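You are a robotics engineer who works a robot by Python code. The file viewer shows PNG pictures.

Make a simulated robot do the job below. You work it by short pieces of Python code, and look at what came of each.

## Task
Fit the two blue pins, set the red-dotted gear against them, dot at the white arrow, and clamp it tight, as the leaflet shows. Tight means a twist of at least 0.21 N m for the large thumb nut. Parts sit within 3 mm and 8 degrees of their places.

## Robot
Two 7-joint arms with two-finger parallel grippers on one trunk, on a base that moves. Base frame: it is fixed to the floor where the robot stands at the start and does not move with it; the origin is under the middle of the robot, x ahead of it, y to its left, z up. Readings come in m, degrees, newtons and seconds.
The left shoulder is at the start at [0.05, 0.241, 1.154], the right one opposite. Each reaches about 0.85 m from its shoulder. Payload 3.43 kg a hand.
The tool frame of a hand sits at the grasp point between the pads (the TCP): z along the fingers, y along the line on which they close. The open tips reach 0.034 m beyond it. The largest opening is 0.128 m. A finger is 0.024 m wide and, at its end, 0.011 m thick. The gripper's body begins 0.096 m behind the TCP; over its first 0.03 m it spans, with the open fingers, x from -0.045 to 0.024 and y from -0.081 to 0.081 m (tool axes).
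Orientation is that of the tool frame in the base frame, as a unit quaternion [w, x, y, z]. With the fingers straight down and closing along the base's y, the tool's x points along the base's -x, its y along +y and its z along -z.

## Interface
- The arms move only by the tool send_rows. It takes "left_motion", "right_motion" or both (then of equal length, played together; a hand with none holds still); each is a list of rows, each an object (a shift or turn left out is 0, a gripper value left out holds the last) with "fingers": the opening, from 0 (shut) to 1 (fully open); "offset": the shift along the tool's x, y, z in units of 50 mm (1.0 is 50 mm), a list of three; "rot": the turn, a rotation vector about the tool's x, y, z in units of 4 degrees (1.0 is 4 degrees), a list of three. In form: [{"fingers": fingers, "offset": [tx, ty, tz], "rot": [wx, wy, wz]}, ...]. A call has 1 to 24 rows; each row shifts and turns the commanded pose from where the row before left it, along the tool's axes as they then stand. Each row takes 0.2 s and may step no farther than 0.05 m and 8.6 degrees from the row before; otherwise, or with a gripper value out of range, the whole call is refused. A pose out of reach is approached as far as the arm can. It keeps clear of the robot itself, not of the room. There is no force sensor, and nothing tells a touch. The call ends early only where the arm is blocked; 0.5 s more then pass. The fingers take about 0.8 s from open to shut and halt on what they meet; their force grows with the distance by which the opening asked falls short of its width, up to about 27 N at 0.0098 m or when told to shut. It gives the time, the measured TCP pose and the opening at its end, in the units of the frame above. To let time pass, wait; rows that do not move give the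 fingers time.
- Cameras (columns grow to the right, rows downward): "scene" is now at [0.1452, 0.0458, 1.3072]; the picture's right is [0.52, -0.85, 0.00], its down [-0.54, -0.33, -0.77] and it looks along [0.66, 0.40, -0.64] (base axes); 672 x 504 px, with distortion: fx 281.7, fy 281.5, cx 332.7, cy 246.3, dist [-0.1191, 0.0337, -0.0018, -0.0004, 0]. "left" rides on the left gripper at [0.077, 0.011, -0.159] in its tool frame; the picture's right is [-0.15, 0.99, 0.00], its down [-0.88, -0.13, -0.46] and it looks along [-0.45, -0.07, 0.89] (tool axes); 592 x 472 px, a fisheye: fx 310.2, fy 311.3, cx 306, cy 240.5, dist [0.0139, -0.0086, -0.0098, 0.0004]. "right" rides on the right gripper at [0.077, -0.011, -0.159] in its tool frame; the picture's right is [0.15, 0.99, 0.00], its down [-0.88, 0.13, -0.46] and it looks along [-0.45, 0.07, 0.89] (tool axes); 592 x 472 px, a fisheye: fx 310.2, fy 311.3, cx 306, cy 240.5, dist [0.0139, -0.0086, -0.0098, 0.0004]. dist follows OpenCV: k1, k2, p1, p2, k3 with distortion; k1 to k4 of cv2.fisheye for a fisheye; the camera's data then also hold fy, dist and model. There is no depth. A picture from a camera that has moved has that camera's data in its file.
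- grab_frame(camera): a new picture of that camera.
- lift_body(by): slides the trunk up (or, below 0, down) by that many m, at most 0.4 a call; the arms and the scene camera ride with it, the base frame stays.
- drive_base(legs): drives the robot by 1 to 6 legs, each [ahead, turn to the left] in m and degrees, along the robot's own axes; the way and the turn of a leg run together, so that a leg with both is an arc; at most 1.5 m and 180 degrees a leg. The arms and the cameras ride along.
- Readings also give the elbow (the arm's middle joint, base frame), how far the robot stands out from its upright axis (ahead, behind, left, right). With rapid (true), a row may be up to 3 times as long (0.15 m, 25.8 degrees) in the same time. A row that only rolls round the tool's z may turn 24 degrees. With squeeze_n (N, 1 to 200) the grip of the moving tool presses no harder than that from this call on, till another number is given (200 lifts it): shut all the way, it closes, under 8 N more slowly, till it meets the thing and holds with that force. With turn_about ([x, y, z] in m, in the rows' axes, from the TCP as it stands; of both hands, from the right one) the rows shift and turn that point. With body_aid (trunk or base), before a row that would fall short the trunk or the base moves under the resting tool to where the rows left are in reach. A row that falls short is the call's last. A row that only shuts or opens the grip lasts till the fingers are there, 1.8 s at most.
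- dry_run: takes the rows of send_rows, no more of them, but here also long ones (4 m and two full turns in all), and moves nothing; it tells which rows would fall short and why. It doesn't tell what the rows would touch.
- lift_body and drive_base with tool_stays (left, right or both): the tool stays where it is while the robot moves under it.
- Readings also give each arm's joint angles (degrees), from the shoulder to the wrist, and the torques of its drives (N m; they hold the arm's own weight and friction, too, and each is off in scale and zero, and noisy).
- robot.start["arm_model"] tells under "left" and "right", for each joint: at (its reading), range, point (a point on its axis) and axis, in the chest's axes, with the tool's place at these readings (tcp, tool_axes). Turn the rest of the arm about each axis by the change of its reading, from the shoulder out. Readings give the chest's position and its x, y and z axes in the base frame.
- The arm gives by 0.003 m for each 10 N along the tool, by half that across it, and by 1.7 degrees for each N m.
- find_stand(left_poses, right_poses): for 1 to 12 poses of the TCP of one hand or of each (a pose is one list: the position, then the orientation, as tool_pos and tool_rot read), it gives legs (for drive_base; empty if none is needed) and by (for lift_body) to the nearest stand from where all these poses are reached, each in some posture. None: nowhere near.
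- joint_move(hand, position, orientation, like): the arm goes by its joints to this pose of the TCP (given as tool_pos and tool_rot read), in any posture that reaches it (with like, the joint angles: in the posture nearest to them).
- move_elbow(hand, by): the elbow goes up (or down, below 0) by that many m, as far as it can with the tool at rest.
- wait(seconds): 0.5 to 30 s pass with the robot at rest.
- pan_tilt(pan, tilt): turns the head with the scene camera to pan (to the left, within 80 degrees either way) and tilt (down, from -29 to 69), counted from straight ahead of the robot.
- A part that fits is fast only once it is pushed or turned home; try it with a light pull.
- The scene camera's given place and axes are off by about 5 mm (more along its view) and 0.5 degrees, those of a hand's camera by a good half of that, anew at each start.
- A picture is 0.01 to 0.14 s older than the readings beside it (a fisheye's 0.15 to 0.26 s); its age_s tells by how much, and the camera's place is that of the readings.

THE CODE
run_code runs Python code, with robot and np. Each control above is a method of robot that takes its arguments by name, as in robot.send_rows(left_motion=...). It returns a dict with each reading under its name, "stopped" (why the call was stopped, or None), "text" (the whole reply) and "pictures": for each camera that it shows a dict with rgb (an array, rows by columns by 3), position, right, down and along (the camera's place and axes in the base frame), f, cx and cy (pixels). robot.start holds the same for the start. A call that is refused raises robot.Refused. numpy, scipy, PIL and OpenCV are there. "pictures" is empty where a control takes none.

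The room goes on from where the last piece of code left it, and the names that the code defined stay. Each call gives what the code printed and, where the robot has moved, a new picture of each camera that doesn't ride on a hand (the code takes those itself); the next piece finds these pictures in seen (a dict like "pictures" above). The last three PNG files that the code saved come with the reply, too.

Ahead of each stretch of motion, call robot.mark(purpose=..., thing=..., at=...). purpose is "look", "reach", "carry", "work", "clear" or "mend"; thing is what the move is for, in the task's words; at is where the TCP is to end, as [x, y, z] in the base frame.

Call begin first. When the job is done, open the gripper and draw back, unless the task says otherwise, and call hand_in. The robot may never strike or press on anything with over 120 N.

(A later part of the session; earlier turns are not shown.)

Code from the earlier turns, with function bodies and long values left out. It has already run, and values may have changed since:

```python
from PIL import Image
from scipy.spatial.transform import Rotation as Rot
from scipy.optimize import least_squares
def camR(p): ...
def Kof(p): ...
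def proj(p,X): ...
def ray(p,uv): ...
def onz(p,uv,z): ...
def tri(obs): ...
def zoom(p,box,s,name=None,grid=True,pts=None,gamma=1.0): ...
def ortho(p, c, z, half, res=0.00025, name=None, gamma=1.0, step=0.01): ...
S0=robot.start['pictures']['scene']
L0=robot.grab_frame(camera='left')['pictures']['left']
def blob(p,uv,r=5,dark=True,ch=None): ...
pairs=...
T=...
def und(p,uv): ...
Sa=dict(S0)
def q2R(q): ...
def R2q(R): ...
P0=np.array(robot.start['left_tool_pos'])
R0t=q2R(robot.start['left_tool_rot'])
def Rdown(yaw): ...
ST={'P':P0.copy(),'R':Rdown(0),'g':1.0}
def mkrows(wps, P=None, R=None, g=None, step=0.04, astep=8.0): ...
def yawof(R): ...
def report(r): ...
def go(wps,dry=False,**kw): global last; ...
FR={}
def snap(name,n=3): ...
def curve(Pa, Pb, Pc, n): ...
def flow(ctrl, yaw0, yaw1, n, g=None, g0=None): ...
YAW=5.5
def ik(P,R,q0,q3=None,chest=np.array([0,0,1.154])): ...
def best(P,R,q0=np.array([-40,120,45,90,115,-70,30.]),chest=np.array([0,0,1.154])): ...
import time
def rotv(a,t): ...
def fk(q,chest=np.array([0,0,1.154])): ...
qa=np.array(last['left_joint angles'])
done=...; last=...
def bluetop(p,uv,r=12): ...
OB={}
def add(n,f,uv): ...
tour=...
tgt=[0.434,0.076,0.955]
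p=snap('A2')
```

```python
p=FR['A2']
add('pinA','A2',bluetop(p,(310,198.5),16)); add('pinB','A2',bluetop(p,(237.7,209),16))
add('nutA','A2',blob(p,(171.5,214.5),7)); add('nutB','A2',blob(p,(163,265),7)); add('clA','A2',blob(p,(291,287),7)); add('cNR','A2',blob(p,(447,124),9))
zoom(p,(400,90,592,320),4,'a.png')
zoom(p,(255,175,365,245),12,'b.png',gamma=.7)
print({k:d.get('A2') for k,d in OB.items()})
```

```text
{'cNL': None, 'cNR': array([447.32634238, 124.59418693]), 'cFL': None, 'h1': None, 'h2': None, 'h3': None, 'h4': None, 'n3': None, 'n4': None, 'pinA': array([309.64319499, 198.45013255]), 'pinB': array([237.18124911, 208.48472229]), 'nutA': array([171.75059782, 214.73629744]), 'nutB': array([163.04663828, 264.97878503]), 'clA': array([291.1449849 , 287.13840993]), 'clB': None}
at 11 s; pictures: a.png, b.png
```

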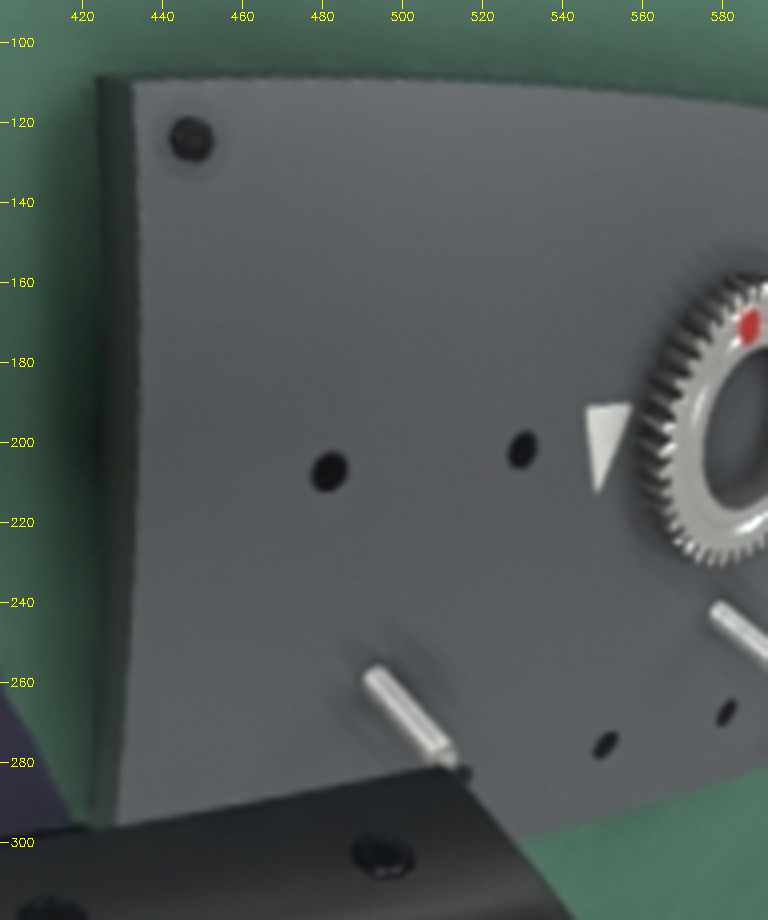

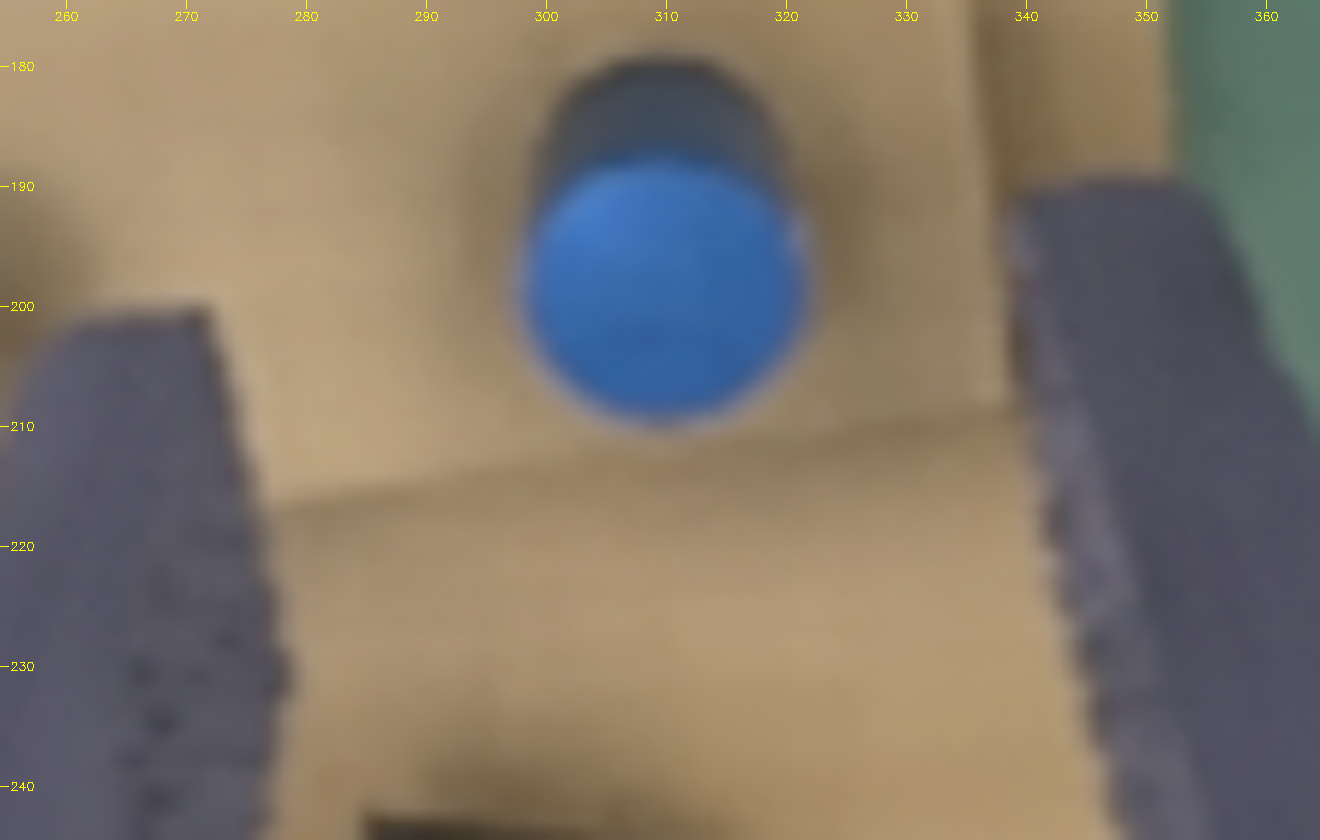

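```python
add('n4','A2',blob(p,(481.5,207),8));add('n3','A2',blob(p,(530,202),8));add('h2','A2',blob(p,(550.5,275.5),6));add('h1','A2',blob(p,(581,267.5),5))
# scene observations
for k,(a,b) in pairs.items():
    if k not in('h1','cFL'): add(k,'S',blob(Sa,a,3))
for k in('pinA','pinB','nutA','nutB','clA','clB'):
    a=T[k][0]; add(k,'S',a)
FING=[((1,-1,.128),(213.3,209.7)),((-1,-1,.128),(221.3,239.3)),((1,1,.128),(401.3,183)),((-1,1,.128),(402,215.3)),
      ((1,-1,.0433),(272,199.8)),((-1,-1,.0433),(279,231)),((1,1,.0433),(338.5,190.2))]
FR['A1']['Pc']=None
MR0=Rot.from_rotvec(np.radians([20.1,23.3,-96.27])).as_matrix()  # cam<-tool
Mt0=np.array([0.0776,0.0109,-0.159])
base=dict(f=L0['f'],fy=L0['fy'],cx=L0['cx'],cy=L0['cy'],dist=L0['dist'],model='fisheye')
def mkcam(P,R,MR,Mt,rgb=None):
    C=MR@R.T; d=dict(base,position=P+R@Mt,right=C[0],down=C[1],along=C[2]); d['rgb']=rgb; return d
def rv(v): 
    t=np.linalg.norm(v); return np.eye(3) if t<1e-12 else rotv(v/t,t)
def lg(R): return Rot.from_matrix(R).as_rotvec()
PTS={}
HOLES={'h1':(0,.09),'h2':(0,.03),'h3':(0,-.03),'h4':(0,-.09),'n2':(-.1,.03),'n3':(-.1,-.03),'n4':(-.1,-.09),'n1':(-.1,.09)}
def BA(verbose=True,usegrid=True):
    global MR,Mt,CAM,TP,PL,SC
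    fs=[f for f in FR if any(f in d for d in OB.values())]
    ns=[n for n,d in OB.items() if len(d)>=2 or n in HOLES]
    free=[n for n in ns if not(usegrid and n in HOLES)]
    X0=[PTS[n] if n in PTS else tri([(FR[f] if f!='S' else S0,uv) for f,uv in OB[n].items()])[0] for n in free]
    def unpack(x):
        MR=rv(x[0:3])@MR0;Mt=Mt0+x[3:6]
        C=rv(x[6:9])@camR(S0); sc=dict(S0,position=S0['position']+x[9:12],right=C[0],down=C[1],along=C[2])
        pl=x[12:18]; tp={};cams={'S':sc}
        for i,f in enumerate(fs):
            d=x[20+6*i:26+6*i]; tp[f]=(FR[f]['Pm']+d[:3],rv(d[3:])@FR[f]['Rm']); cams[f]=mkcam(*tp[f],MR,Mt,FR[f]['rgb'])
        X=dict(zip(free,x[20+6*len(fs):].reshape(-1,3)))
        if usegrid:
            Rz=rotv([0,0,1],pl[3])
            for n,(a,b) in HOLES.items(): X[n]=pl[:3]+Rz@np.array([a*(1+pl[5]),b,0])*(1+pl[4])
        return MR,Mt,tp,cams,X,pl
    def res(x,show=False):
        MR,Mt,tp,cams,X,pl=unpack(x); r=[x[0:3]/np.radians(.3),x[3:6]/.003,x[6:9]/np.radians(.5),x[9:12]/.006,[pl[4]/.003,pl[5]/.01],x[18:20]/.0007]
        for f in fs:
            p=FR[f];P,R=tp[f]
            r+= [(P-p['Pm'])/.0006,lg(R@p['Rm'].T)/np.radians(.15)]
            c=mkcam(P,R,MR0,Mt0); r+=[(c['position']-p['position'])/.0008,lg(camR(c).T@camR(p))/np.radians(.15)]
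            if p['Pc'] is not None and not p.get('contact'): r+=[(P-p['Pc'])/.0007,lg(R@p['Rc'].T)/np.radians(.12)]
        for f in fs+['S']:
            nn=[n for n in ns if f in OB[n]]
            if not nn: continue
            e=proj(cams[f],np.array([X[n] for n in nn]))-np.array([OB[n][f] for n in nn])
            r.append(e.ravel()/(.3 if f=='S' else .2))
            if show: print(f,'rms %.2f'%np.sqrt((e**2).mean()),{n:v.round(1).tolist() for n,v in zip(nn,e) if np.abs(v).max()>.45})
        c=mkcam(np.zeros(3),np.eye(3),MR,Mt)
        e=proj(c,np.array([[sx*(.012+x[18]),sy*w/2,.034+x[19]] for (sx,sy,w),uv in FING]))-np.array([uv for _,uv in FING]); r.append(e.ravel()/.5)
        if show: print('fing',e.round(1).tolist(),x[18:20])
        return np.concatenate(r)
    x0=np.r_[np.zeros(12),.5445,.3365,.87,np.radians(5.5),0,0,0,0,np.zeros(6*len(fs)),np.ravel(X0)]
    s=least_squares(res,x0,x_scale=1e-3,loss='soft_l1',f_scale=2)
    MR,Mt,TP,CAM,X,PL=unpack(s.x); PTS.update(X)
    if verbose:
        res(s.x,True); print('mount',np.degrees(s.x[:3]).round(2),Mt.round(4),'plate',PL[:3].round(4),np.degrees(PL[3]).round(2),PL[4:].round(4))
        for f in fs:
            if FR[f]['Pc'] is not None: print(f,'dev from cmd',((TP[f][0]-FR[f]['Pc'])*1000).round(1),np.degrees(lg(TP[f][1]@FR[f]['Rc'].T)).round(2))
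        print({n:X[n].round(4).tolist() for n in X})
t0=time.time();BA();print(time.time()-t0)
```

```text
A1 rms 0.07 {}
B1 rms 0.07 {}
L0 rms 0.08 {}
A2 rms 0.06 {}
S rms 0.10 {}
fing [[-0.5, -0.5], [0.0, -0.1], [-0.1, 0.1], [0.0, -0.0], [0.8, -0.1], [0.1, 0.2], [-0.3, 0.4]] [-4.01645221e-04 -6.85942762e-05]
mount [0.01 0.24 0.02] [ 0.0763  0.0109 -0.1583] plate [0.5454 0.3345 0.8718] 5.33 [-0.0024 -0.002 ]
B1 dev from cmd [-0.2 -0.7 -0.2] [-0.27 -0.03  0.06]
L0 dev from cmd [-0.   0.2  0.3] [ 0.04  0.01 -0.02]
A2 dev from cmd [-0.2 -0.5  0.2] [-0.   -0.08  0.08]
{'cNL': [0.3573, 0.4451, 0.8728], 'cNR': [0.381, 0.191, 0.8727], 'cFL': [0.5515, 0.4633, 0.8731], 'pinA': [0.4341, 0.0767, 0.8949], 'pinB': [0.4394, 0.0208, 0.894], 'nutA': [0.4494, -0.0471, 0.8722], 'nutB': [0.5009, -0.0704, 0.8725], 'clA': [0.5244, 0.0558, 0.8799], 'clB': [0.5705, -0.0203, 0.8795], 'h1': [0.5371, 0.4239, 0.8718], 'h2': [0.5426, 0.3643, 0.8718], 'h3': [0.5482, 0.3047, 0.8718], 'h4': [0.5537, 0.2451, 0.8718], 'n2': [0.4435, 0.355, 0.8718], 'n3': [0.449, 0.2954, 0.8718], 'n4': [0.4546, 0.2358, 0.8718], 'n1': [0.4379, 0.4146, 0.8718]}
3.883847713470459
at 11 s; pictures: none, as the robot has not moved
```

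```python
def circ(c,r,n=36):
    t=np.linspace(0,2*np.pi,n,endpoint=False); return np.array(c)+r*np.c_[np.cos(t),np.sin(t),0*t]
def ov(c,box,s,pts,gamma=1.0): return zoom(c,box,s,None,pts=proj(c,np.vstack(pts)),gamma=gamma)
def save(name,*ims):
    h=max(i.shape[0] for i in ims); Image.fromarray(np.hstack([np.pad(i,((0,h-i.shape[0]),(0,4),(0,0))) for i in ims])).save(name)
pa=PTS['pinA'];pb=PTS['pinB']
pts=[circ(q-[0,0,h],.009,20) for q in(pa,pb) for h in(0,.024)]
save('a.png',ov(CAM['A2'],(220,170,330,230),7,pts),ov(CAM['B1'],(135,150,215,200),8,pts))
save('b.png',ortho(CAM['A2'],PTS['n4'],PL[2],.015,.00005,step=.005),ortho(CAM['B1'],PTS['n4'],PL[2],.015,.00005,step=.005))
save('c.png',ortho(CAM['L0'],(.435,.378),.882,.05,.00015),ortho(CAM['B1'],(.435,.378),.882,.05,.00015))
```

```text
at 11 s; pictures: a.png, b.png, c.png
```

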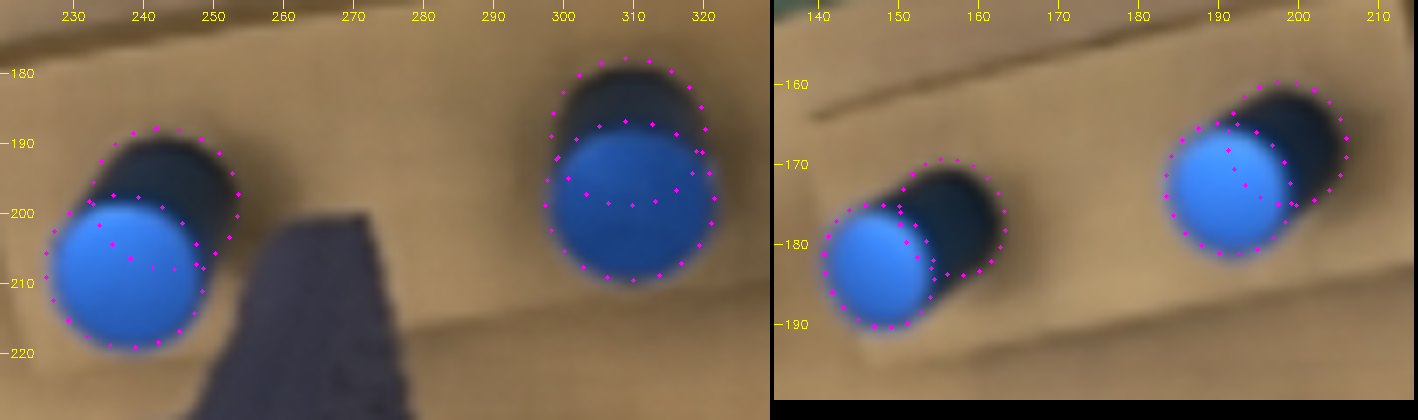

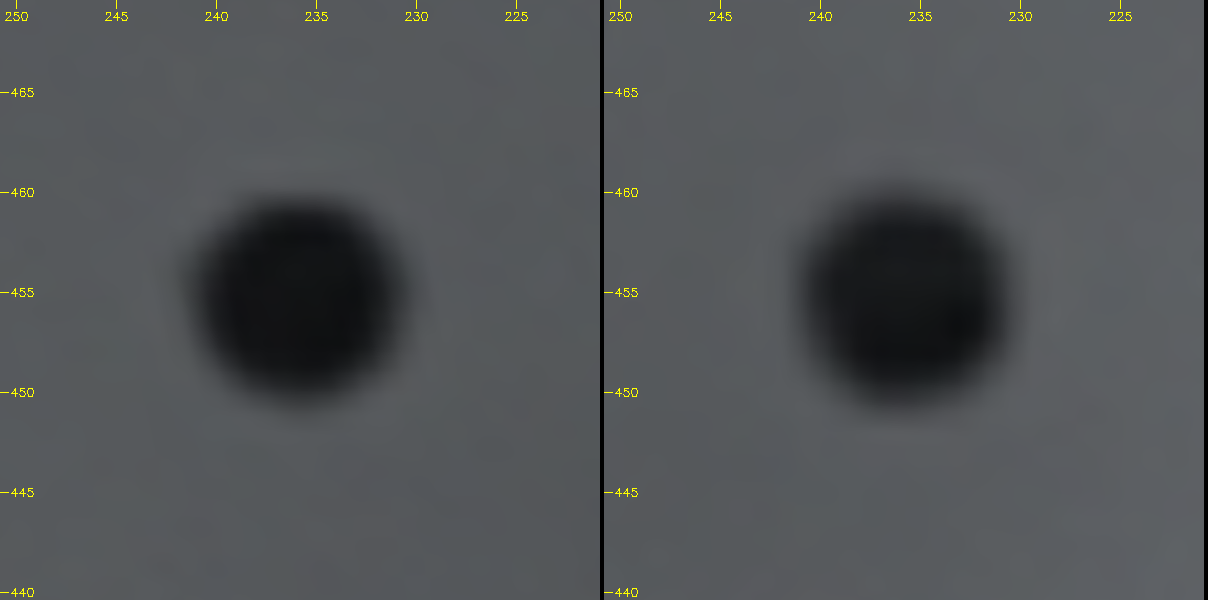

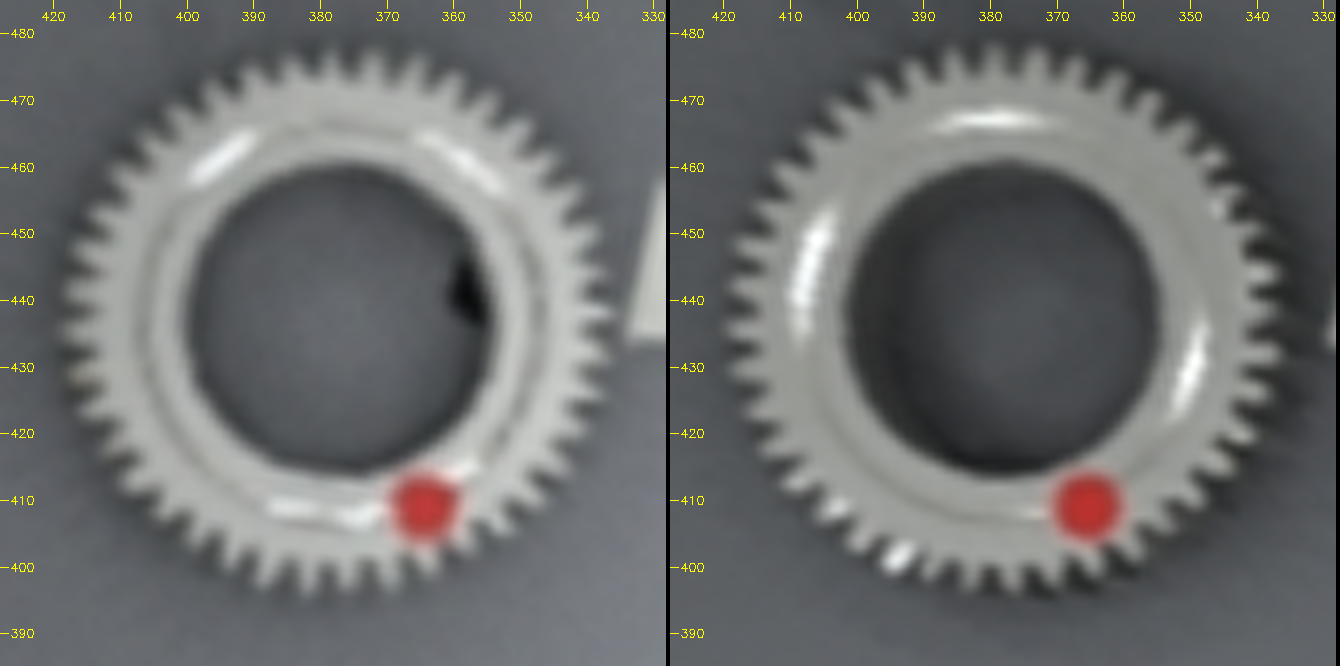

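```python
g=[0.4342,0.0770,0.911]
robot.mark(purpose='reach',thing='first blue pin',at=g)
go([{'p':[g[0],g[1],.93],'g':.29,'n':1},{'p':g,'g':.25,'n':2}])
p=snap('A3')
ct=mkcam(np.zeros(3),np.eye(3),MR,Mt,p['rgb'])
uv0=proj(ct,[0,0,g[2]-.8947]); uv=bluetop(p,uv0,20); print(uv0,uv)
def toolpt(uv,z): return onz(mkcam(np.zeros(3),np.eye(3),MR,Mt),uv,z)
print(toolpt(uv,g[2]-.8947))
save('a.png',ov(ct,(230,160,390,280),7,[circ([0,0,g[2]-.8947],.0087,20)]))
```

```text
t 11.8 stopped None pos [0.4336 0.0787 0.9113] err mm [-0.6  1.7  0.3] rot err [-0.11 -0.01  0.23] w 0.032
  q [109.5, 22.5, -115.0, 101.5, 105.0, -70.1, 78.1] tau [8.38, -0.62, 7.92, -1.93, 0.01, -0.03, -0.07] chest [-0.0002, 0.0007, 1.1545]
[307.87644429 222.07862833] [305.34216008 222.71247317]
[-0.00019528 -0.00160422  0.0163    ]
at 12 s; pictures: scene, a.png
```

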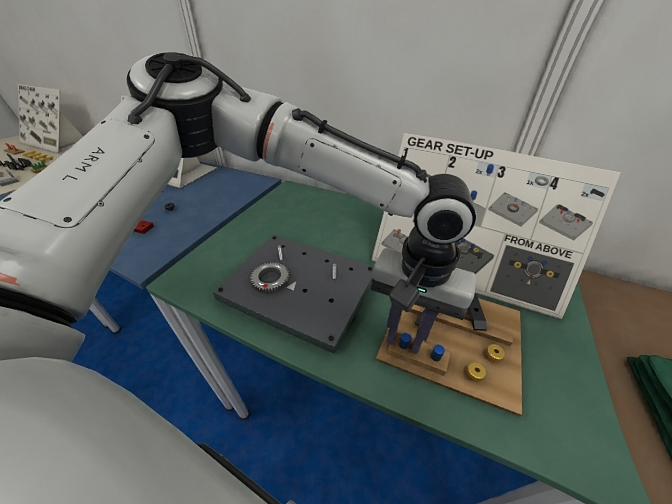

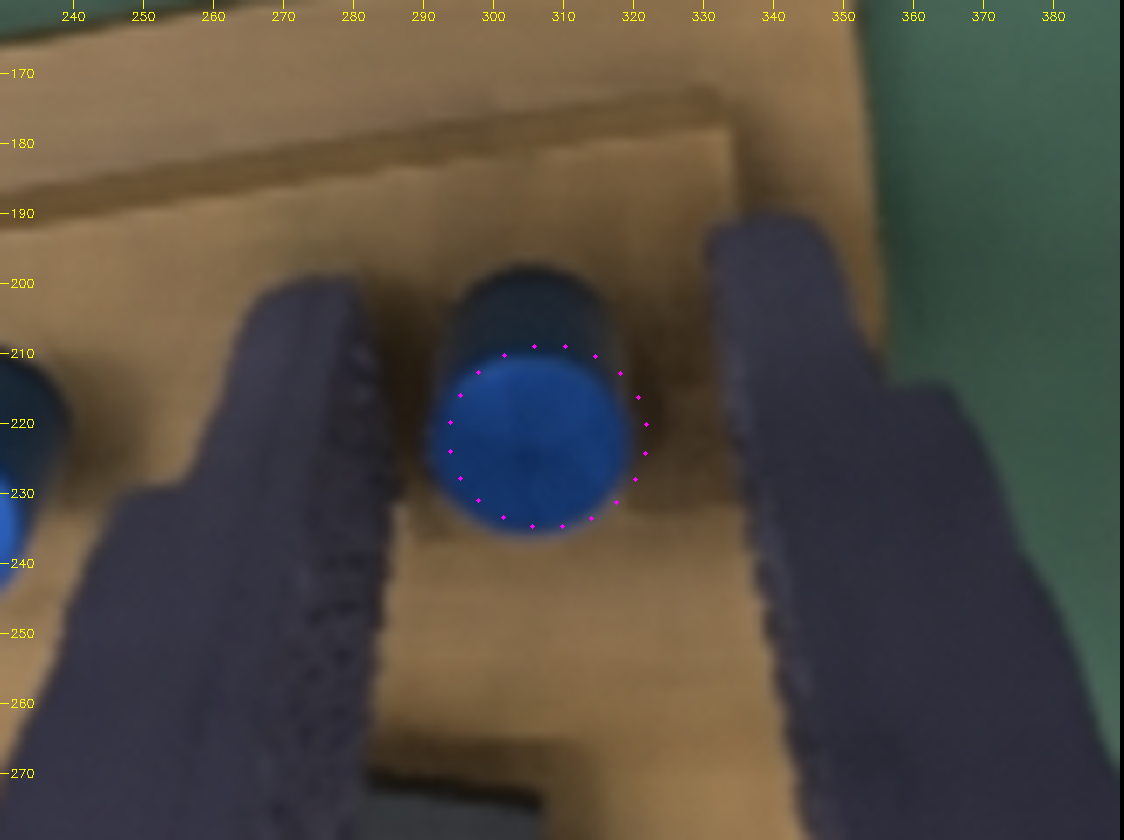

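```python
g2=ST['P']+ST['R']@np.array([-0.0002,-0.0016,0])
go([{'p':g2,'g':.19,'n':1}])
p=snap('A4'); uv=bluetop(p,uv0,20); print(toolpt(uv,g[2]-.8947))
print(p['Rc'].T@(p['position']-p['Pc']))
```

```text
t 12.3 stopped None pos [0.4348 0.0774 0.9115] err mm [0.2 2.  0.5] rot err [-0.11 -0.01  0.23] w 0.0241
  q [109.4, 22.3, -114.9, 101.2, 105.1, -70.2, 78.0] tau [8.49, -0.15, 7.54, -1.7, -0.08, 0.04, 0.03] chest [-0.0002, 0.0006, 1.1545]
[ 0.00049254 -0.00072502  0.0163    ]
[ 0.07761457  0.0124699  -0.1587    ]
at 12 s; pictures: scene
```

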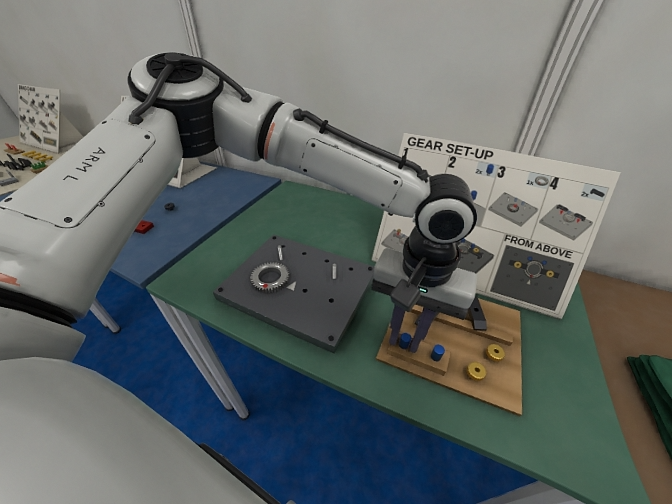

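```python
go([{'g':0.0,'n':1}])
print(last['text'][:400])
p=snap('A5'); uv=bluetop(p,uv0,20); print(toolpt(uv,g[2]-.8947))
ct=mkcam(np.zeros(3),np.eye(3),MR,Mt,p['rgb'])
save('a.png',ov(ct,(230,160,390,280),7,[circ([0,0,g[2]-.8947],.0087,20)]))
```

```text
t 12.9 stopped None pos [0.4346 0.0768 0.9117] err mm [0.  1.4 0.7] rot err [-0.11 -0.01  0.23] w 0.0166
  q [109.5, 22.3, -114.9, 101.4, 105.1, -70.2, 78.2] tau [8.36, -0.38, 7.67, -1.87, -0.08, 0.07, -0.03] chest [-0.0002, 0.0006, 1.1544]
time: 12.9
left_tool_pos: [0.4346, 0.0768, 0.9117]
left_tool_rot: [0.0, -0.05, 0.999, -0.001]
left_gripper_width: 0.0166
left_joint angles: [109.5, 22.3, -114.9, 101.4, 105.1, -70.2, 78.2]
left_joint torques: [8.36, -0.38, 7.67, -1.87, -0.08, 0.07, -0.03]
left_elbow: [0.3303, 0.3426, 1.2456]
right_tool_pos: [0.2972, -0.3726, 1.1138]
right_tool_rot: [0.0, 0.0, 1.0, 0.0]
right_gripper_width: 0.1282

[0.00053348 0.0005485  0.0163    ]
at 13 s; pictures: scene, a.png
```

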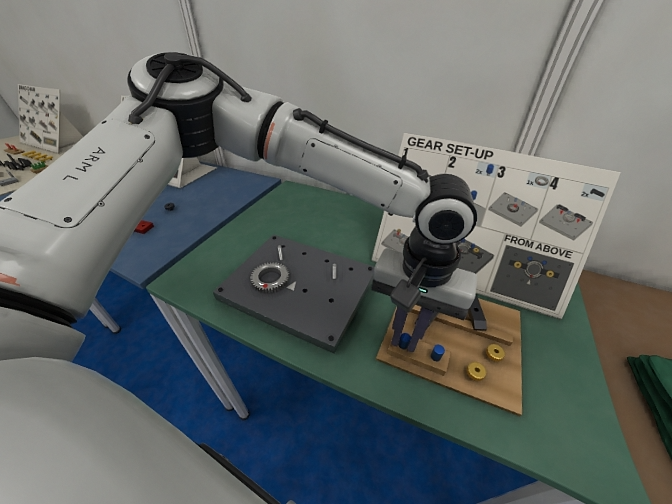

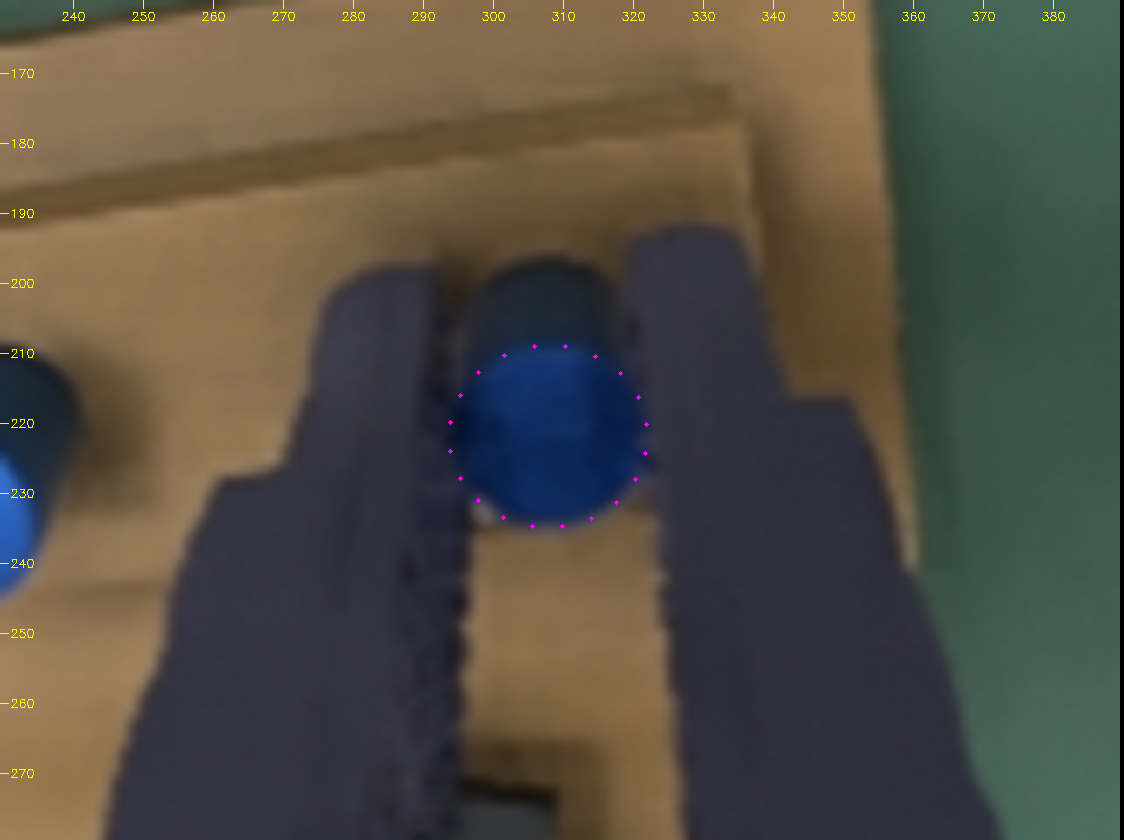

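```python
h=PTS['h2']
robot.mark(purpose='carry',thing='first blue pin',at=[h[0],h[1],.913])
P=ST['P'].copy()
up=[{'p':P+[0,0,.008],'n':1},{'p':P+[0,0,.03],'n':1}]
ST_save=dict(ST); ST['P']=P+[0,0,.03]
w=flow([P+[0,0,.13],[h[0],h[1],1.06],[h[0],h[1],.955]],YAW,YAW,12)
ST.update(ST_save)
print(np.round([x['p'] for x in w],3))
go(up+w)
p=snap('H1'); zoom(p,(100,40,500,330),3,'a.png')
```

```text
[[0.436 0.08  0.961]
 [0.442 0.094 0.982]
 [0.451 0.119 0.999]
 [0.462 0.149 1.012]
 [0.475 0.183 1.02 ]
 [0.488 0.218 1.025]
 [0.501 0.254 1.025]
 [0.514 0.288 1.02 ]
 [0.526 0.32  1.011]
 [0.535 0.345 0.996]
 [0.541 0.36  0.975]
 [0.543 0.364 0.955]]
t 16.1 stopped None pos [0.542  0.3645 0.9533] err mm [-0.6  0.2 -1.7] rot err [-0.11 -0.01  0.23] w 0.0166
  q [109.7, 48.7, -115.6, 75.2, 105.2, -83.2, 28.4] tau [8.49, -2.13, 7.58, -1.67, -0.14, 0.08, 0.01] chest [0.0007, 0.0001, 1.1528]
at 16 s; pictures: scene, a.png
```

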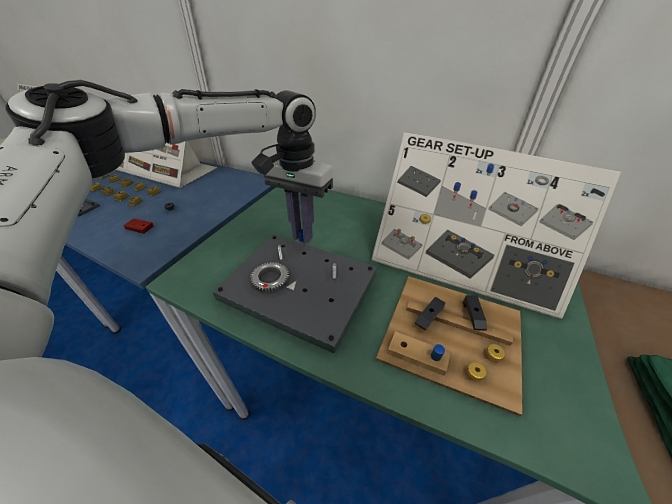

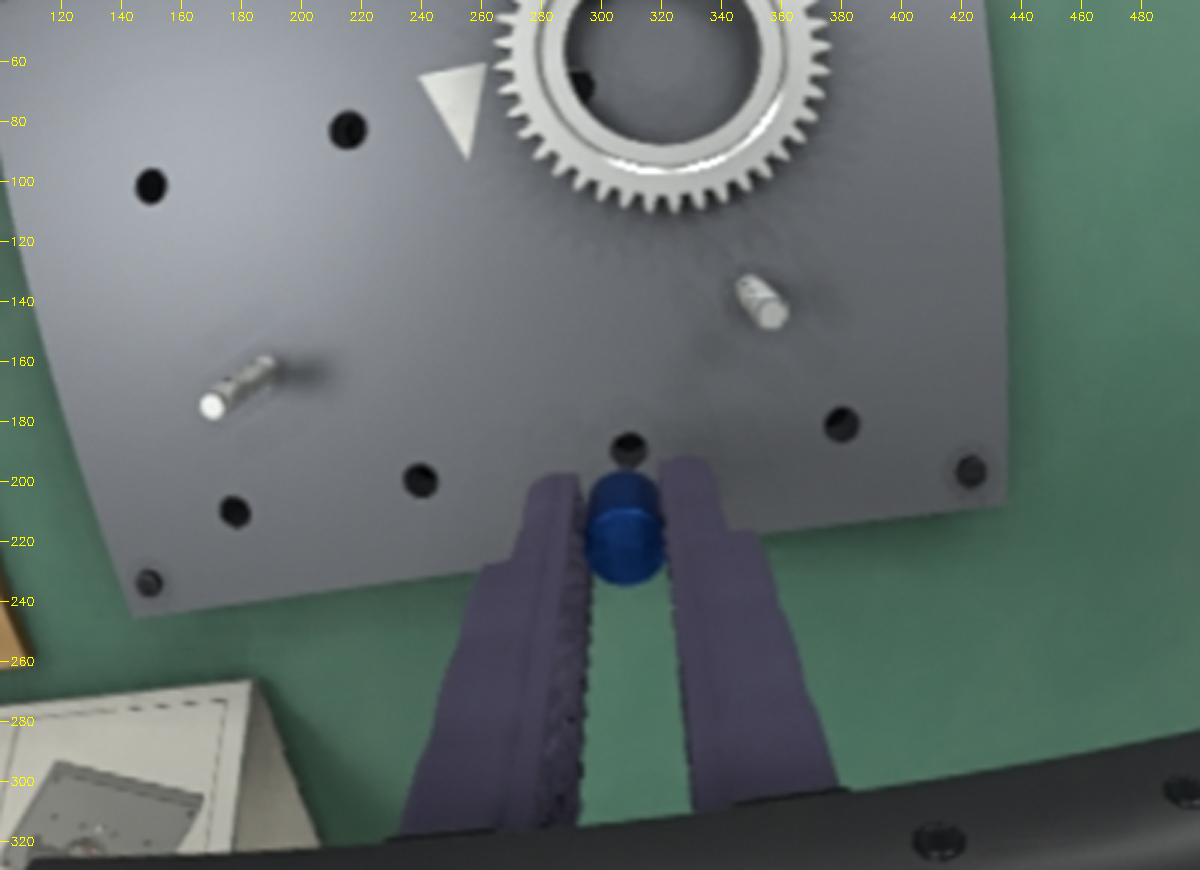

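```python
def guesscam(p): return mkcam(p['Pm'],p['Rm'],MR,Mt,p['rgb'])
def auto(f,names,rmm=.0085):
    p=FR[f];c=guesscam(p);out={}
    for n in names:
        uv=proj(c,PTS[n]); r=int(np.ceil(rmm/np.linalg.norm(PTS[n]-c['position'])*310))
        if not(r+2<uv[0]<590-r and r+2<uv[1]<470-r): continue
        b=blob(p,uv,r); add(n,f,b); out[n]=(b-uv).round(1).tolist()
    print(f,out)
def pnp(f,names=None):
    p=FR[f]; names=names or [n for n in OB if f in OB[n] and n in PTS]
    X=np.array([PTS[n] for n in names]);U=np.array([OB[n][f] for n in names])
    def res(x):
        P=p['Pm']+x[:3];R=rv(x[3:])@p['Rm']
        return np.r_[(proj(mkcam(P,R,MR,Mt),X)-U).ravel()/.12,x[:3]/.002,x[3:]/np.radians(.25)]
    s=least_squares(res,np.zeros(6),x_scale=1e-3,loss='soft_l1',f_scale=2)
    P=p['Pm']+s.x[:3];R=rv(s.x[3:])@p['Rm']; TP[f]=(P,R);CAM[f]=mkcam(P,R,MR,Mt,p['rgb'])
    e=proj(CAM[f],X)-U
    print(f,'pnp P',P.round(4),'vs cmd',((P-p['Pc'])*1000).round(1),'rot',np.degrees(lg(R@p['Rc'].T)).round(2),'rms %.2f'%np.sqrt((e**2).mean()))
    return P,R
auto('H1',['h1','h3','h4','n3','n4','cFL']); add('h2','H1',blob(p,(309.3,189.2),7))
BA()
ct=mkcam(np.zeros(3),np.eye(3),MR,Mt,p['rgb'])
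Sn=seen['scene']; sc=dict(CAM['S'],rgb=Sn['rgb'])
save('a.png',ov(ct,(280,175,340,245),12,[circ([0,0,.0163],.0087,20),circ([0,0,.0408],.0085,20)],.7),zoom(sc,(280,215,325,265),12))
```

```text
H1 {'h1': [-0.5, -0.5], 'h3': [3.3, -0.6], 'h4': [4.5, -0.7], 'n3': [4.1, 2.3], 'n4': [5.2, 1.7], 'cFL': [-1.7, -1.0]}
A1 rms 0.08 {}
B1 rms 0.10 {}
L0 rms 0.10 {}
A2 rms 0.09 {}
H1 rms 0.12 {}
S rms 0.11 {}
fing [[-0.4, -0.5], [0.1, -0.1], [-0.2, 0.1], [0.1, -0.0], [0.7, -0.1], [0.1, 0.2], [-0.3, 0.4]] [-4.09617030e-04 -3.74299959e-05]
mount [-0.12  0.38  0.05] [ 0.0758  0.0114 -0.1584] plate [0.5463 0.335  0.8691] 5.32 [ 0.0003 -0.0012]
B1 dev from cmd [ 0.1 -0.5 -0.7] [-0.26 -0.03  0.06]
L0 dev from cmd [ 0.4  1.2 -0. ] [ 0.12 -0.04  0.01]
A2 dev from cmd [-0.3 -1.1 -0.3] [-0.03 -0.07  0.06]
H1 dev from cmd [-1.4 -0.3  2.8] [-0.07  0.05  0.1 ]
{'cNL': [0.3573, 0.4462, 0.8704], 'cNR': [0.381, 0.191, 0.8707], 'cFL': [0.5524, 0.4641, 0.8703], 'pinA': [0.4344, 0.0761, 0.893], 'pinB': [0.4398, 0.0198, 0.892], 'nutA': [0.4498, -0.0488, 0.8699], 'nutB': [0.5017, -0.0723, 0.8702], 'clA': [0.5253, 0.0549, 0.8777], 'clB': [0.5716, -0.0218, 0.8771], 'h1': [0.538, 0.4247, 0.8691], 'h2': [0.5435, 0.3649, 0.8691], 'h3': [0.5491, 0.3051, 0.8691], 'h4': [0.5547, 0.2454, 0.8691], 'n2': [0.444, 0.3556, 0.8691], 'n3': [0.4496, 0.2959, 0.8691], 'n4': [0.4552, 0.2361, 0.8691], 'n1': [0.4385, 0.4154, 0.8691]}
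at 16 s; pictures: a.png
```

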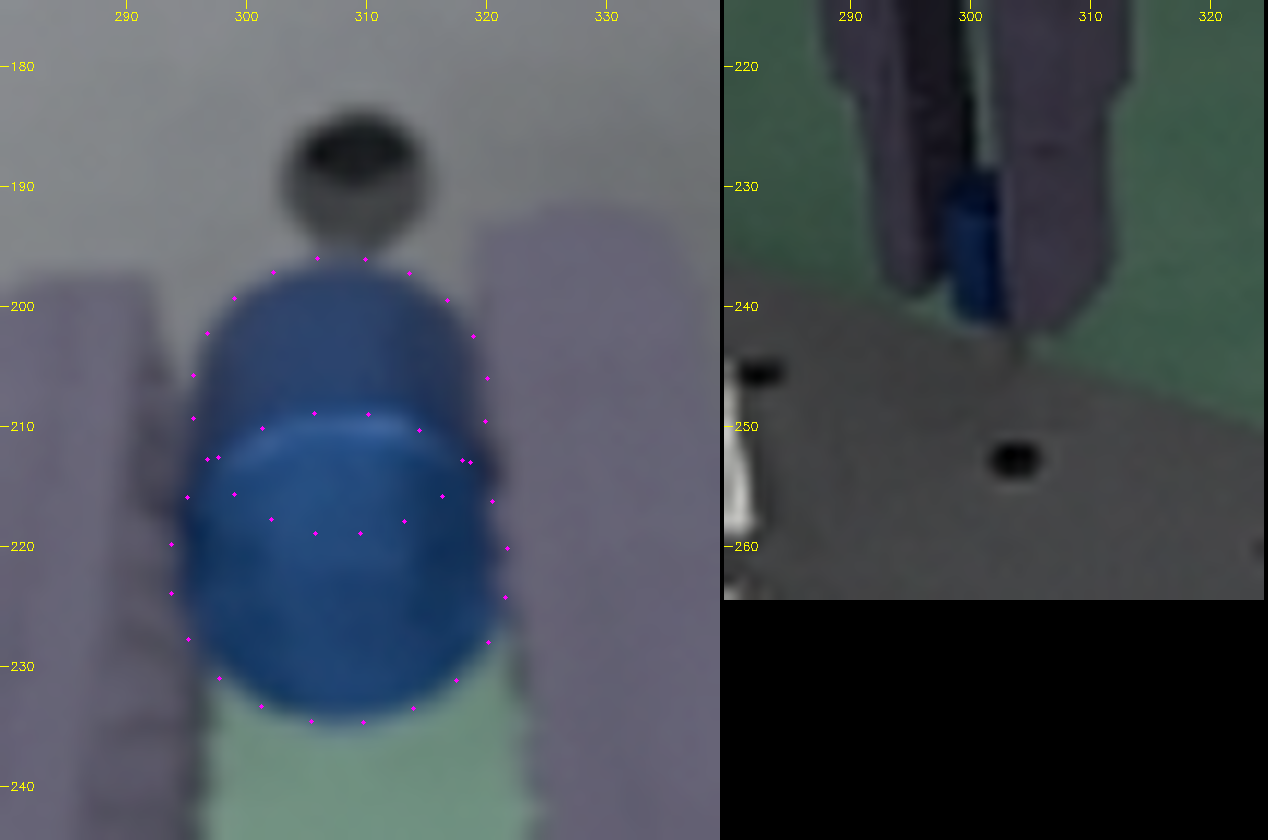

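```python
q=robot.grab_frame(camera='left')['pictures']['left']; print(q['age_s'],blob(q,OB['h4']['H1'],8),OB['h4']['H1'],q['position'],p['position'])
last=robot.wait(seconds=0.5); report(last)
q=robot.grab_frame(camera='left')['pictures']['left']; print(q['age_s'],blob(q,OB['h4']['H1'],8),q['position'])
```

```text
0.235 [177.91413123 210.19860561] [177.92084478 210.19782673] [0.4631 0.3679 1.1108] [0.4631 0.3679 1.1108]
t 16.6 stopped None pos [0.5418 0.3644 0.9533] err mm [-0.8  0.1 -1.7] rot err [-0.11 -0.01  0.23] w 0.0166
  q [109.7, 48.7, -115.6, 75.2, 105.2, -83.2, 28.5] tau [9.22, -3.02, 7.61, -1.8, -0.04, 0.04, -0.01] chest [0.0007, 0.0001, 1.1528]
0.213 [174.24446506 212.51634209] [0.4629 0.3678 1.1108]
at 17 s; pictures: scene
```

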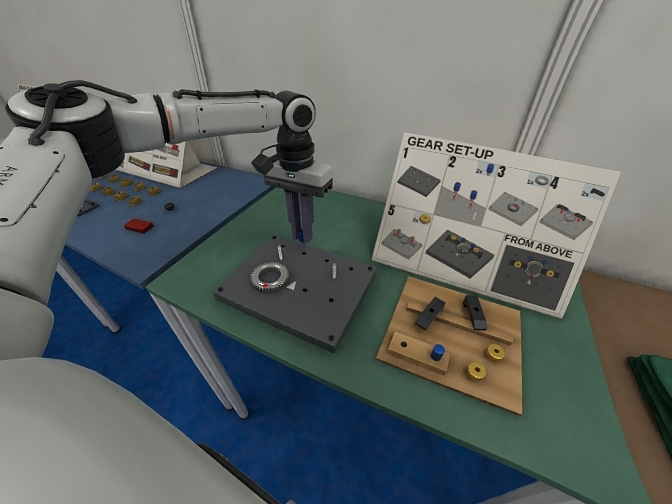

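```python
def BA(verbose=True):
    global MR,Mt,CAM,TP,PL,SC
    fs=[f for f in FR if any(f in d for d in OB.values())]
    ns=[n for n,d in OB.items() if len(d)>=2 or n in HOLES]
    free=[n for n in ns if n not in HOLES]
    X0=[PTS[n] if n in PTS else tri([(CAM[f] if f in CAM else guesscam(FR[f]),uv) for f,uv in OB[n].items()])[0] for n in free]
    def unpack(x):
        MR=rv(x[0:3])@MR0;Mt=Mt0+x[3:6]
        C=rv(x[6:9])@camR(S0); sc=dict(S0,position=S0['position']+x[9:12],right=C[0],down=C[1],along=C[2])
        pl=x[12:18]; tp={};cams={'S':sc}
        for i,f in enumerate(fs):
            d=x[20+6*i:26+6*i]; tp[f]=(FR[f]['Pm']+d[:3],rv(d[3:])@FR[f]['Rm']); cams[f]=mkcam(*tp[f],MR,Mt,FR[f]['rgb'])
        X=dict(zip(free,x[20+6*len(fs):].reshape(-1,3)))
        Rz=rotv([0,0,1],pl[3])
        for n,(a,b) in HOLES.items(): X[n]=pl[:3]+Rz@np.array([a*(1+pl[5]),b,0])*(1+pl[4])
        return MR,Mt,tp,cams,X,pl
    def res(x,show=False):
        MR,Mt,tp,cams,X,pl=unpack(x); r=[x[0:3]/np.radians(.3),x[3:6]/.003,x[6:9]/np.radians(.5),x[9:12]/.006,[pl[4]/.003,pl[5]/.005],x[18:20]/.0007]
        for f in fs:
            p=FR[f];P,R=tp[f]; k=10 if p.get('stale') else 1; kr=2 if p.get('stale') else 1
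            r+= [(P-p['Pm'])/.0007/k,lg(R@p['Rm'].T)/np.radians(.2)/kr]
            if p['Pc'] is not None and not p.get('contact'): r+=[(P-p['Pc'])/.0012/k,lg(R@p['Rc'].T)/np.radians(.12)/kr]
        for f in fs+['S']:
            nn=[n for n in ns if f in OB[n]]
            if not nn: continue
            e=proj(cams[f],np.array([X[n] for n in nn]))-np.array([OB[n][f] for n in nn])
            r.append(e.ravel()/(.3 if f=='S' else .2))
            if show: print(f,'rms %.2f'%np.sqrt((e**2).mean()),{n:v.round(1).tolist() for n,v in zip(nn,e) if np.abs(v).max()>.45},end='; ')
        c=mkcam(np.zeros(3),np.eye(3),MR,Mt)
        e=proj(c,np.array([[sx*(.012+x[18]),sy*w/2,.034+x[19]] for (sx,sy,w),uv in FING]))-np.array([uv for _,uv in FING]); r.append(e.ravel()/.5)
        if show: print('\nfing',e.round(1).tolist(),x[18:20])
        return np.concatenate(r)
    x0=np.r_[np.zeros(12),.5445,.3365,.87,np.radians(5.5),0,0,0,0,np.zeros(6*len(fs)),np.ravel(X0)]
    s=least_squares(res,x0,x_scale=1e-3,loss='soft_l1',f_scale=2,max_nfev=40)
    MR,Mt,tp,cam,X,PL=unpack(s.x); PTS.update(X);TP.update(tp);CAM.update(cam)
    if verbose:
        res(s.x,True); print('mount',np.degrees(s.x[:3]).round(2),Mt.round(4),'plate',PL[:3].round(4),np.degrees(PL[3]).round(2),PL[4:].round(4))
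        for f in fs:
            if FR[f]['Pc'] is not None: print(f,'dev cmd',((TP[f][0]-FR[f]['Pc'])*1000).round(1),np.degrees(lg(TP[f][1]@FR[f]['Rc'].T)).round(2),'dev meas',((TP[f][0]-FR[f]['Pm'])*1000).round(1))
        print({n:X[n].round(4).tolist() for n in X})
for f in('A1','A2','A3','H1'): FR[f]['stale']=True
p=snap('H2'); auto('H2',['h1','h3','h4','n3','n4','cFL'])
del OB['h2']['H1']
auto('A5',['nutA','nutB','cNR','n4','n3'])
c=guesscam(FR['A5']); add('pinB','A5',bluetop(FR['A5'],proj(c,PTS['pinB']),20))
BA()
save('a.png',zoom(FR['A5'],(100,100,592,330),2,pts=np.array([d['A5'] for d in OB.values() if 'A5' in d])))
save('b.png',ov(CAM['H2'],(225,165,400,225),7,[circ(PTS[n],.0052,16) for n in('h1','h2','h3')],.7))
```

```text
H2 {'h1': [-0.1, 0.8], 'h3': [-1.0, 1.2], 'h4': [-1.2, 1.5], 'n3': [-1.4, 0.5], 'n4': [-1.8, 0.8], 'cFL': [0.1, 0.8]}
A5 {'nutA': [0.6, 1.9], 'nutB': [2.8, -0.5], 'cNR': [0.0, 1.5], 'n4': [-0.1, 1.1], 'n3': [-0.1, 0.9]}
A1 rms 0.08 {}; B1 rms 0.09 {}; L0 rms 0.10 {}; A2 rms 0.10 {}; A5 rms 0.51 {'nutB': [-1.3, 1.1]}; H1 rms 0.04 {}; H2 rms 0.05 {}; S rms 0.11 {}; 
fing [[-0.5, -0.5], [0.0, -0.1], [-0.1, 0.1], [0.0, -0.0], [0.8, -0.1], [0.1, 0.2], [-0.3, 0.4]] [-3.96395554e-04 -7.75605470e-05]
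mount [0.08 0.24 0.03] [ 0.0765  0.0109 -0.1582] plate [0.5466 0.3349 0.8706] 5.31 [ 0.0007 -0.0016]
B1 dev cmd [ 0.5 -0.8 -0.6] [-0.22  0.03  0.04] dev meas [ 1.2 -1.1 -0.7]
L0 dev cmd [0.2 0.4 0.4] [ 0.14 -0.02 -0.02] dev meas [0.2 0.4 0.4]
A2 dev cmd [ 0.5 -1.2 -0.5] [0.11 0.11 0.06] dev meas [-0.3 -0.4 -1.2]
A5 dev cmd [-0.7  1.5  1.2] [-0.13 -0.15  0.08] dev meas [-0.8  0.2  0.5]
H1 dev cmd [-1.4 -0.7  4.9] [0.   0.08 0.1 ] dev meas [-0.8 -0.9  6.6]
H2 dev cmd [-0.9  0.2 -1.8] [-0.    0.03  0.11] dev meas [-0.1  0.  -0.1]
{'cNL': [0.358, 0.4457, 0.872], 'cNR': [0.3817, 0.1911, 0.8715], 'cFL': [0.5528, 0.4641, 0.872], 'pinA': [0.435, 0.0762, 0.8932], 'pinB': [0.4404, 0.0201, 0.8922], 'nutA': [0.4503, -0.0481, 0.8704], 'nutB': [0.5026, -0.0722, 0.8691], 'clA': [0.5257, 0.0552, 0.8781], 'clB': [0.5721, -0.0213, 0.8775], 'h1': [0.5383, 0.4245, 0.8706], 'h2': [0.5439, 0.3647, 0.8706], 'h3': [0.5494, 0.305, 0.8706], 'h4': [0.555, 0.2452, 0.8706], 'n2': [0.4444, 0.3555, 0.8706], 'n3': [0.45, 0.2957, 0.8706], 'n4': [0.4555, 0.2359, 0.8706], 'n1': [0.4388, 0.4153, 0.8706]}
at 17 s; pictures: a.png, b.png
```

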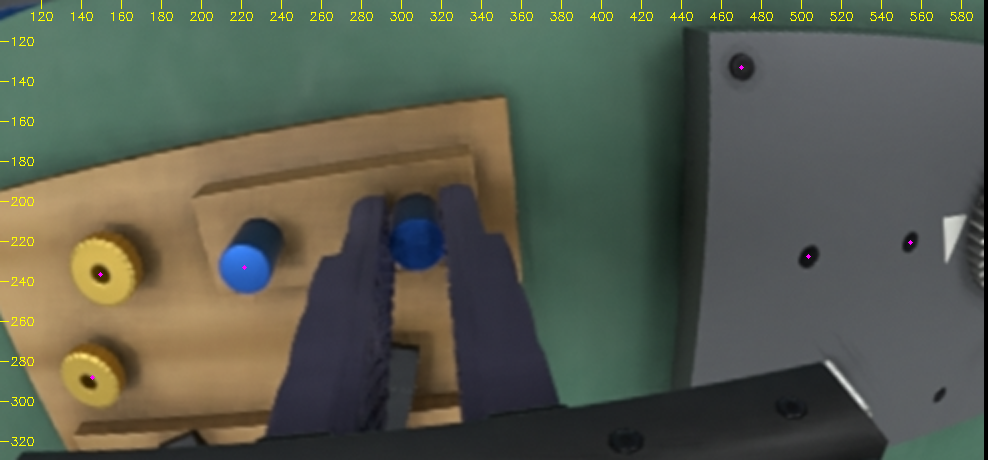

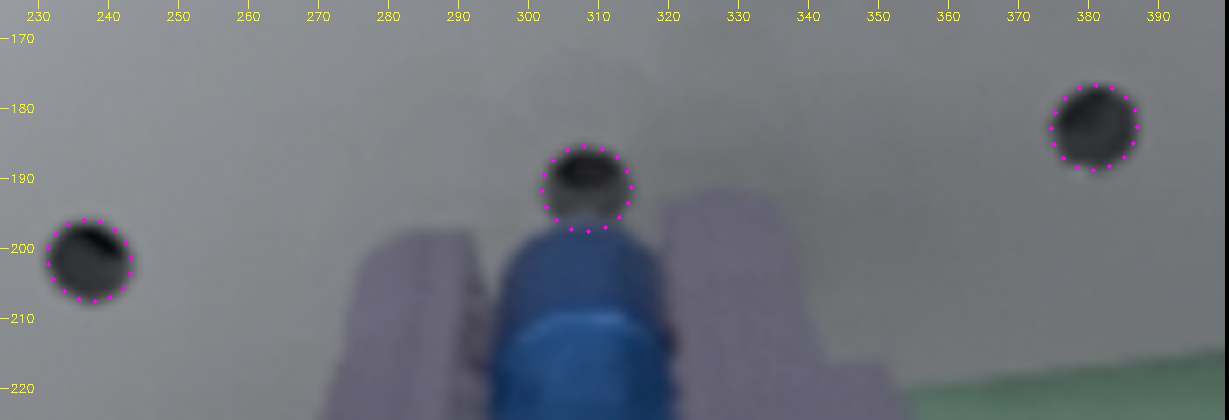

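```python
add('nutA','A5',blob(FR['A5'],(149.5,236),7));add('nutB','A5',blob(FR['A5'],(143.5,289.5),6))
BA()
def intool(f,X): P,R=TP[f]; return R.T@(np.array(X)-P)
print('pinA in tool at A5',intool('A5',PTS['pinA']))
print('h2 in tool at H2',intool('H2',PTS['h2']))
pt_=intool('A5',PTS['pinA']); pt_[1]=0
def tcam(p): return mkcam(np.zeros(3),np.eye(3),MR,Mt,p['rgb'])
pts=[circ(pt_,.0087,24),circ(pt_+[0,0,.0245],.0085,24)]
save('a.png',ov(tcam(FR['A5']),(285,185,335,245),12,pts,.7),ov(tcam(FR['H2']),(285,185,335,245),12,pts,.7))
```

```text
A1 rms 0.07 {}; B1 rms 0.07 {}; L0 rms 0.08 {}; A2 rms 0.06 {}; A5 rms 0.03 {}; H1 rms 0.04 {}; H2 rms 0.05 {}; S rms 0.10 {}; 
fing [[-0.5, -0.5], [0.0, -0.1], [-0.1, 0.1], [0.0, -0.1], [0.8, -0.1], [0.1, 0.2], [-0.3, 0.4]] [-3.99504868e-04 -7.70894100e-05]
mount [0.05 0.22 0.01] [ 0.0764  0.0108 -0.1582] plate [0.5465 0.3347 0.8709] 5.3 [ 0.     -0.0015]
B1 dev cmd [ 0.4 -0.7 -0.4] [-0.29 -0.02  0.02] dev meas [ 1.1 -1.  -0.5]
L0 dev cmd [0.2 0.5 0.4] [ 0.07 -0.04 -0.04] dev meas [0.2 0.5 0.4]
A2 dev cmd [ 0.3 -0.9 -0.3] [ 0.02 -0.06  0.05] dev meas [-0.5 -0.1 -1. ]
A5 dev cmd [-0.6  1.5  0.9] [ 0.   -0.01  0.12] dev meas [-0.6  0.1  0.2]
H1 dev cmd [-1.5 -0.8  5. ] [-0.01  0.07  0.09] dev meas [-0.9 -1.   6.7]
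H2 dev cmd [-1.   0.  -1.7] [-0.02  0.03  0.11] dev meas [-0.2 -0.1  0. ]
{'cNL': [0.358, 0.4457, 0.8719], 'cNR': [0.3816, 0.1911, 0.8717], 'cFL': [0.5527, 0.4639, 0.8721], 'pinA': [0.4348, 0.0764, 0.8939], 'pinB': [0.4401, 0.0204, 0.8929], 'nutA': [0.4501, -0.0477, 0.871], 'nutB': [0.5018, -0.0712, 0.8713], 'clA': [0.5254, 0.0554, 0.8789], 'clB': [0.5715, -0.0209, 0.8785], 'h1': [0.5382, 0.4244, 0.8709], 'h2': [0.5437, 0.3646, 0.8709], 'h3': [0.5493, 0.3049, 0.8709], 'h4': [0.5548, 0.2451, 0.8709], 'n2': [0.4443, 0.3554, 0.8709], 'n3': [0.4499, 0.2956, 0.8709], 'n4': [0.4554, 0.2359, 0.8709], 'n1': [0.4388, 0.4151, 0.8709]}
pinA in tool at A5 [-0.00073865 -0.00056252  0.01800894]
h2 in tool at H2 [-0.00217     0.00014509  0.08241483]
at 17 s; pictures: a.png
```

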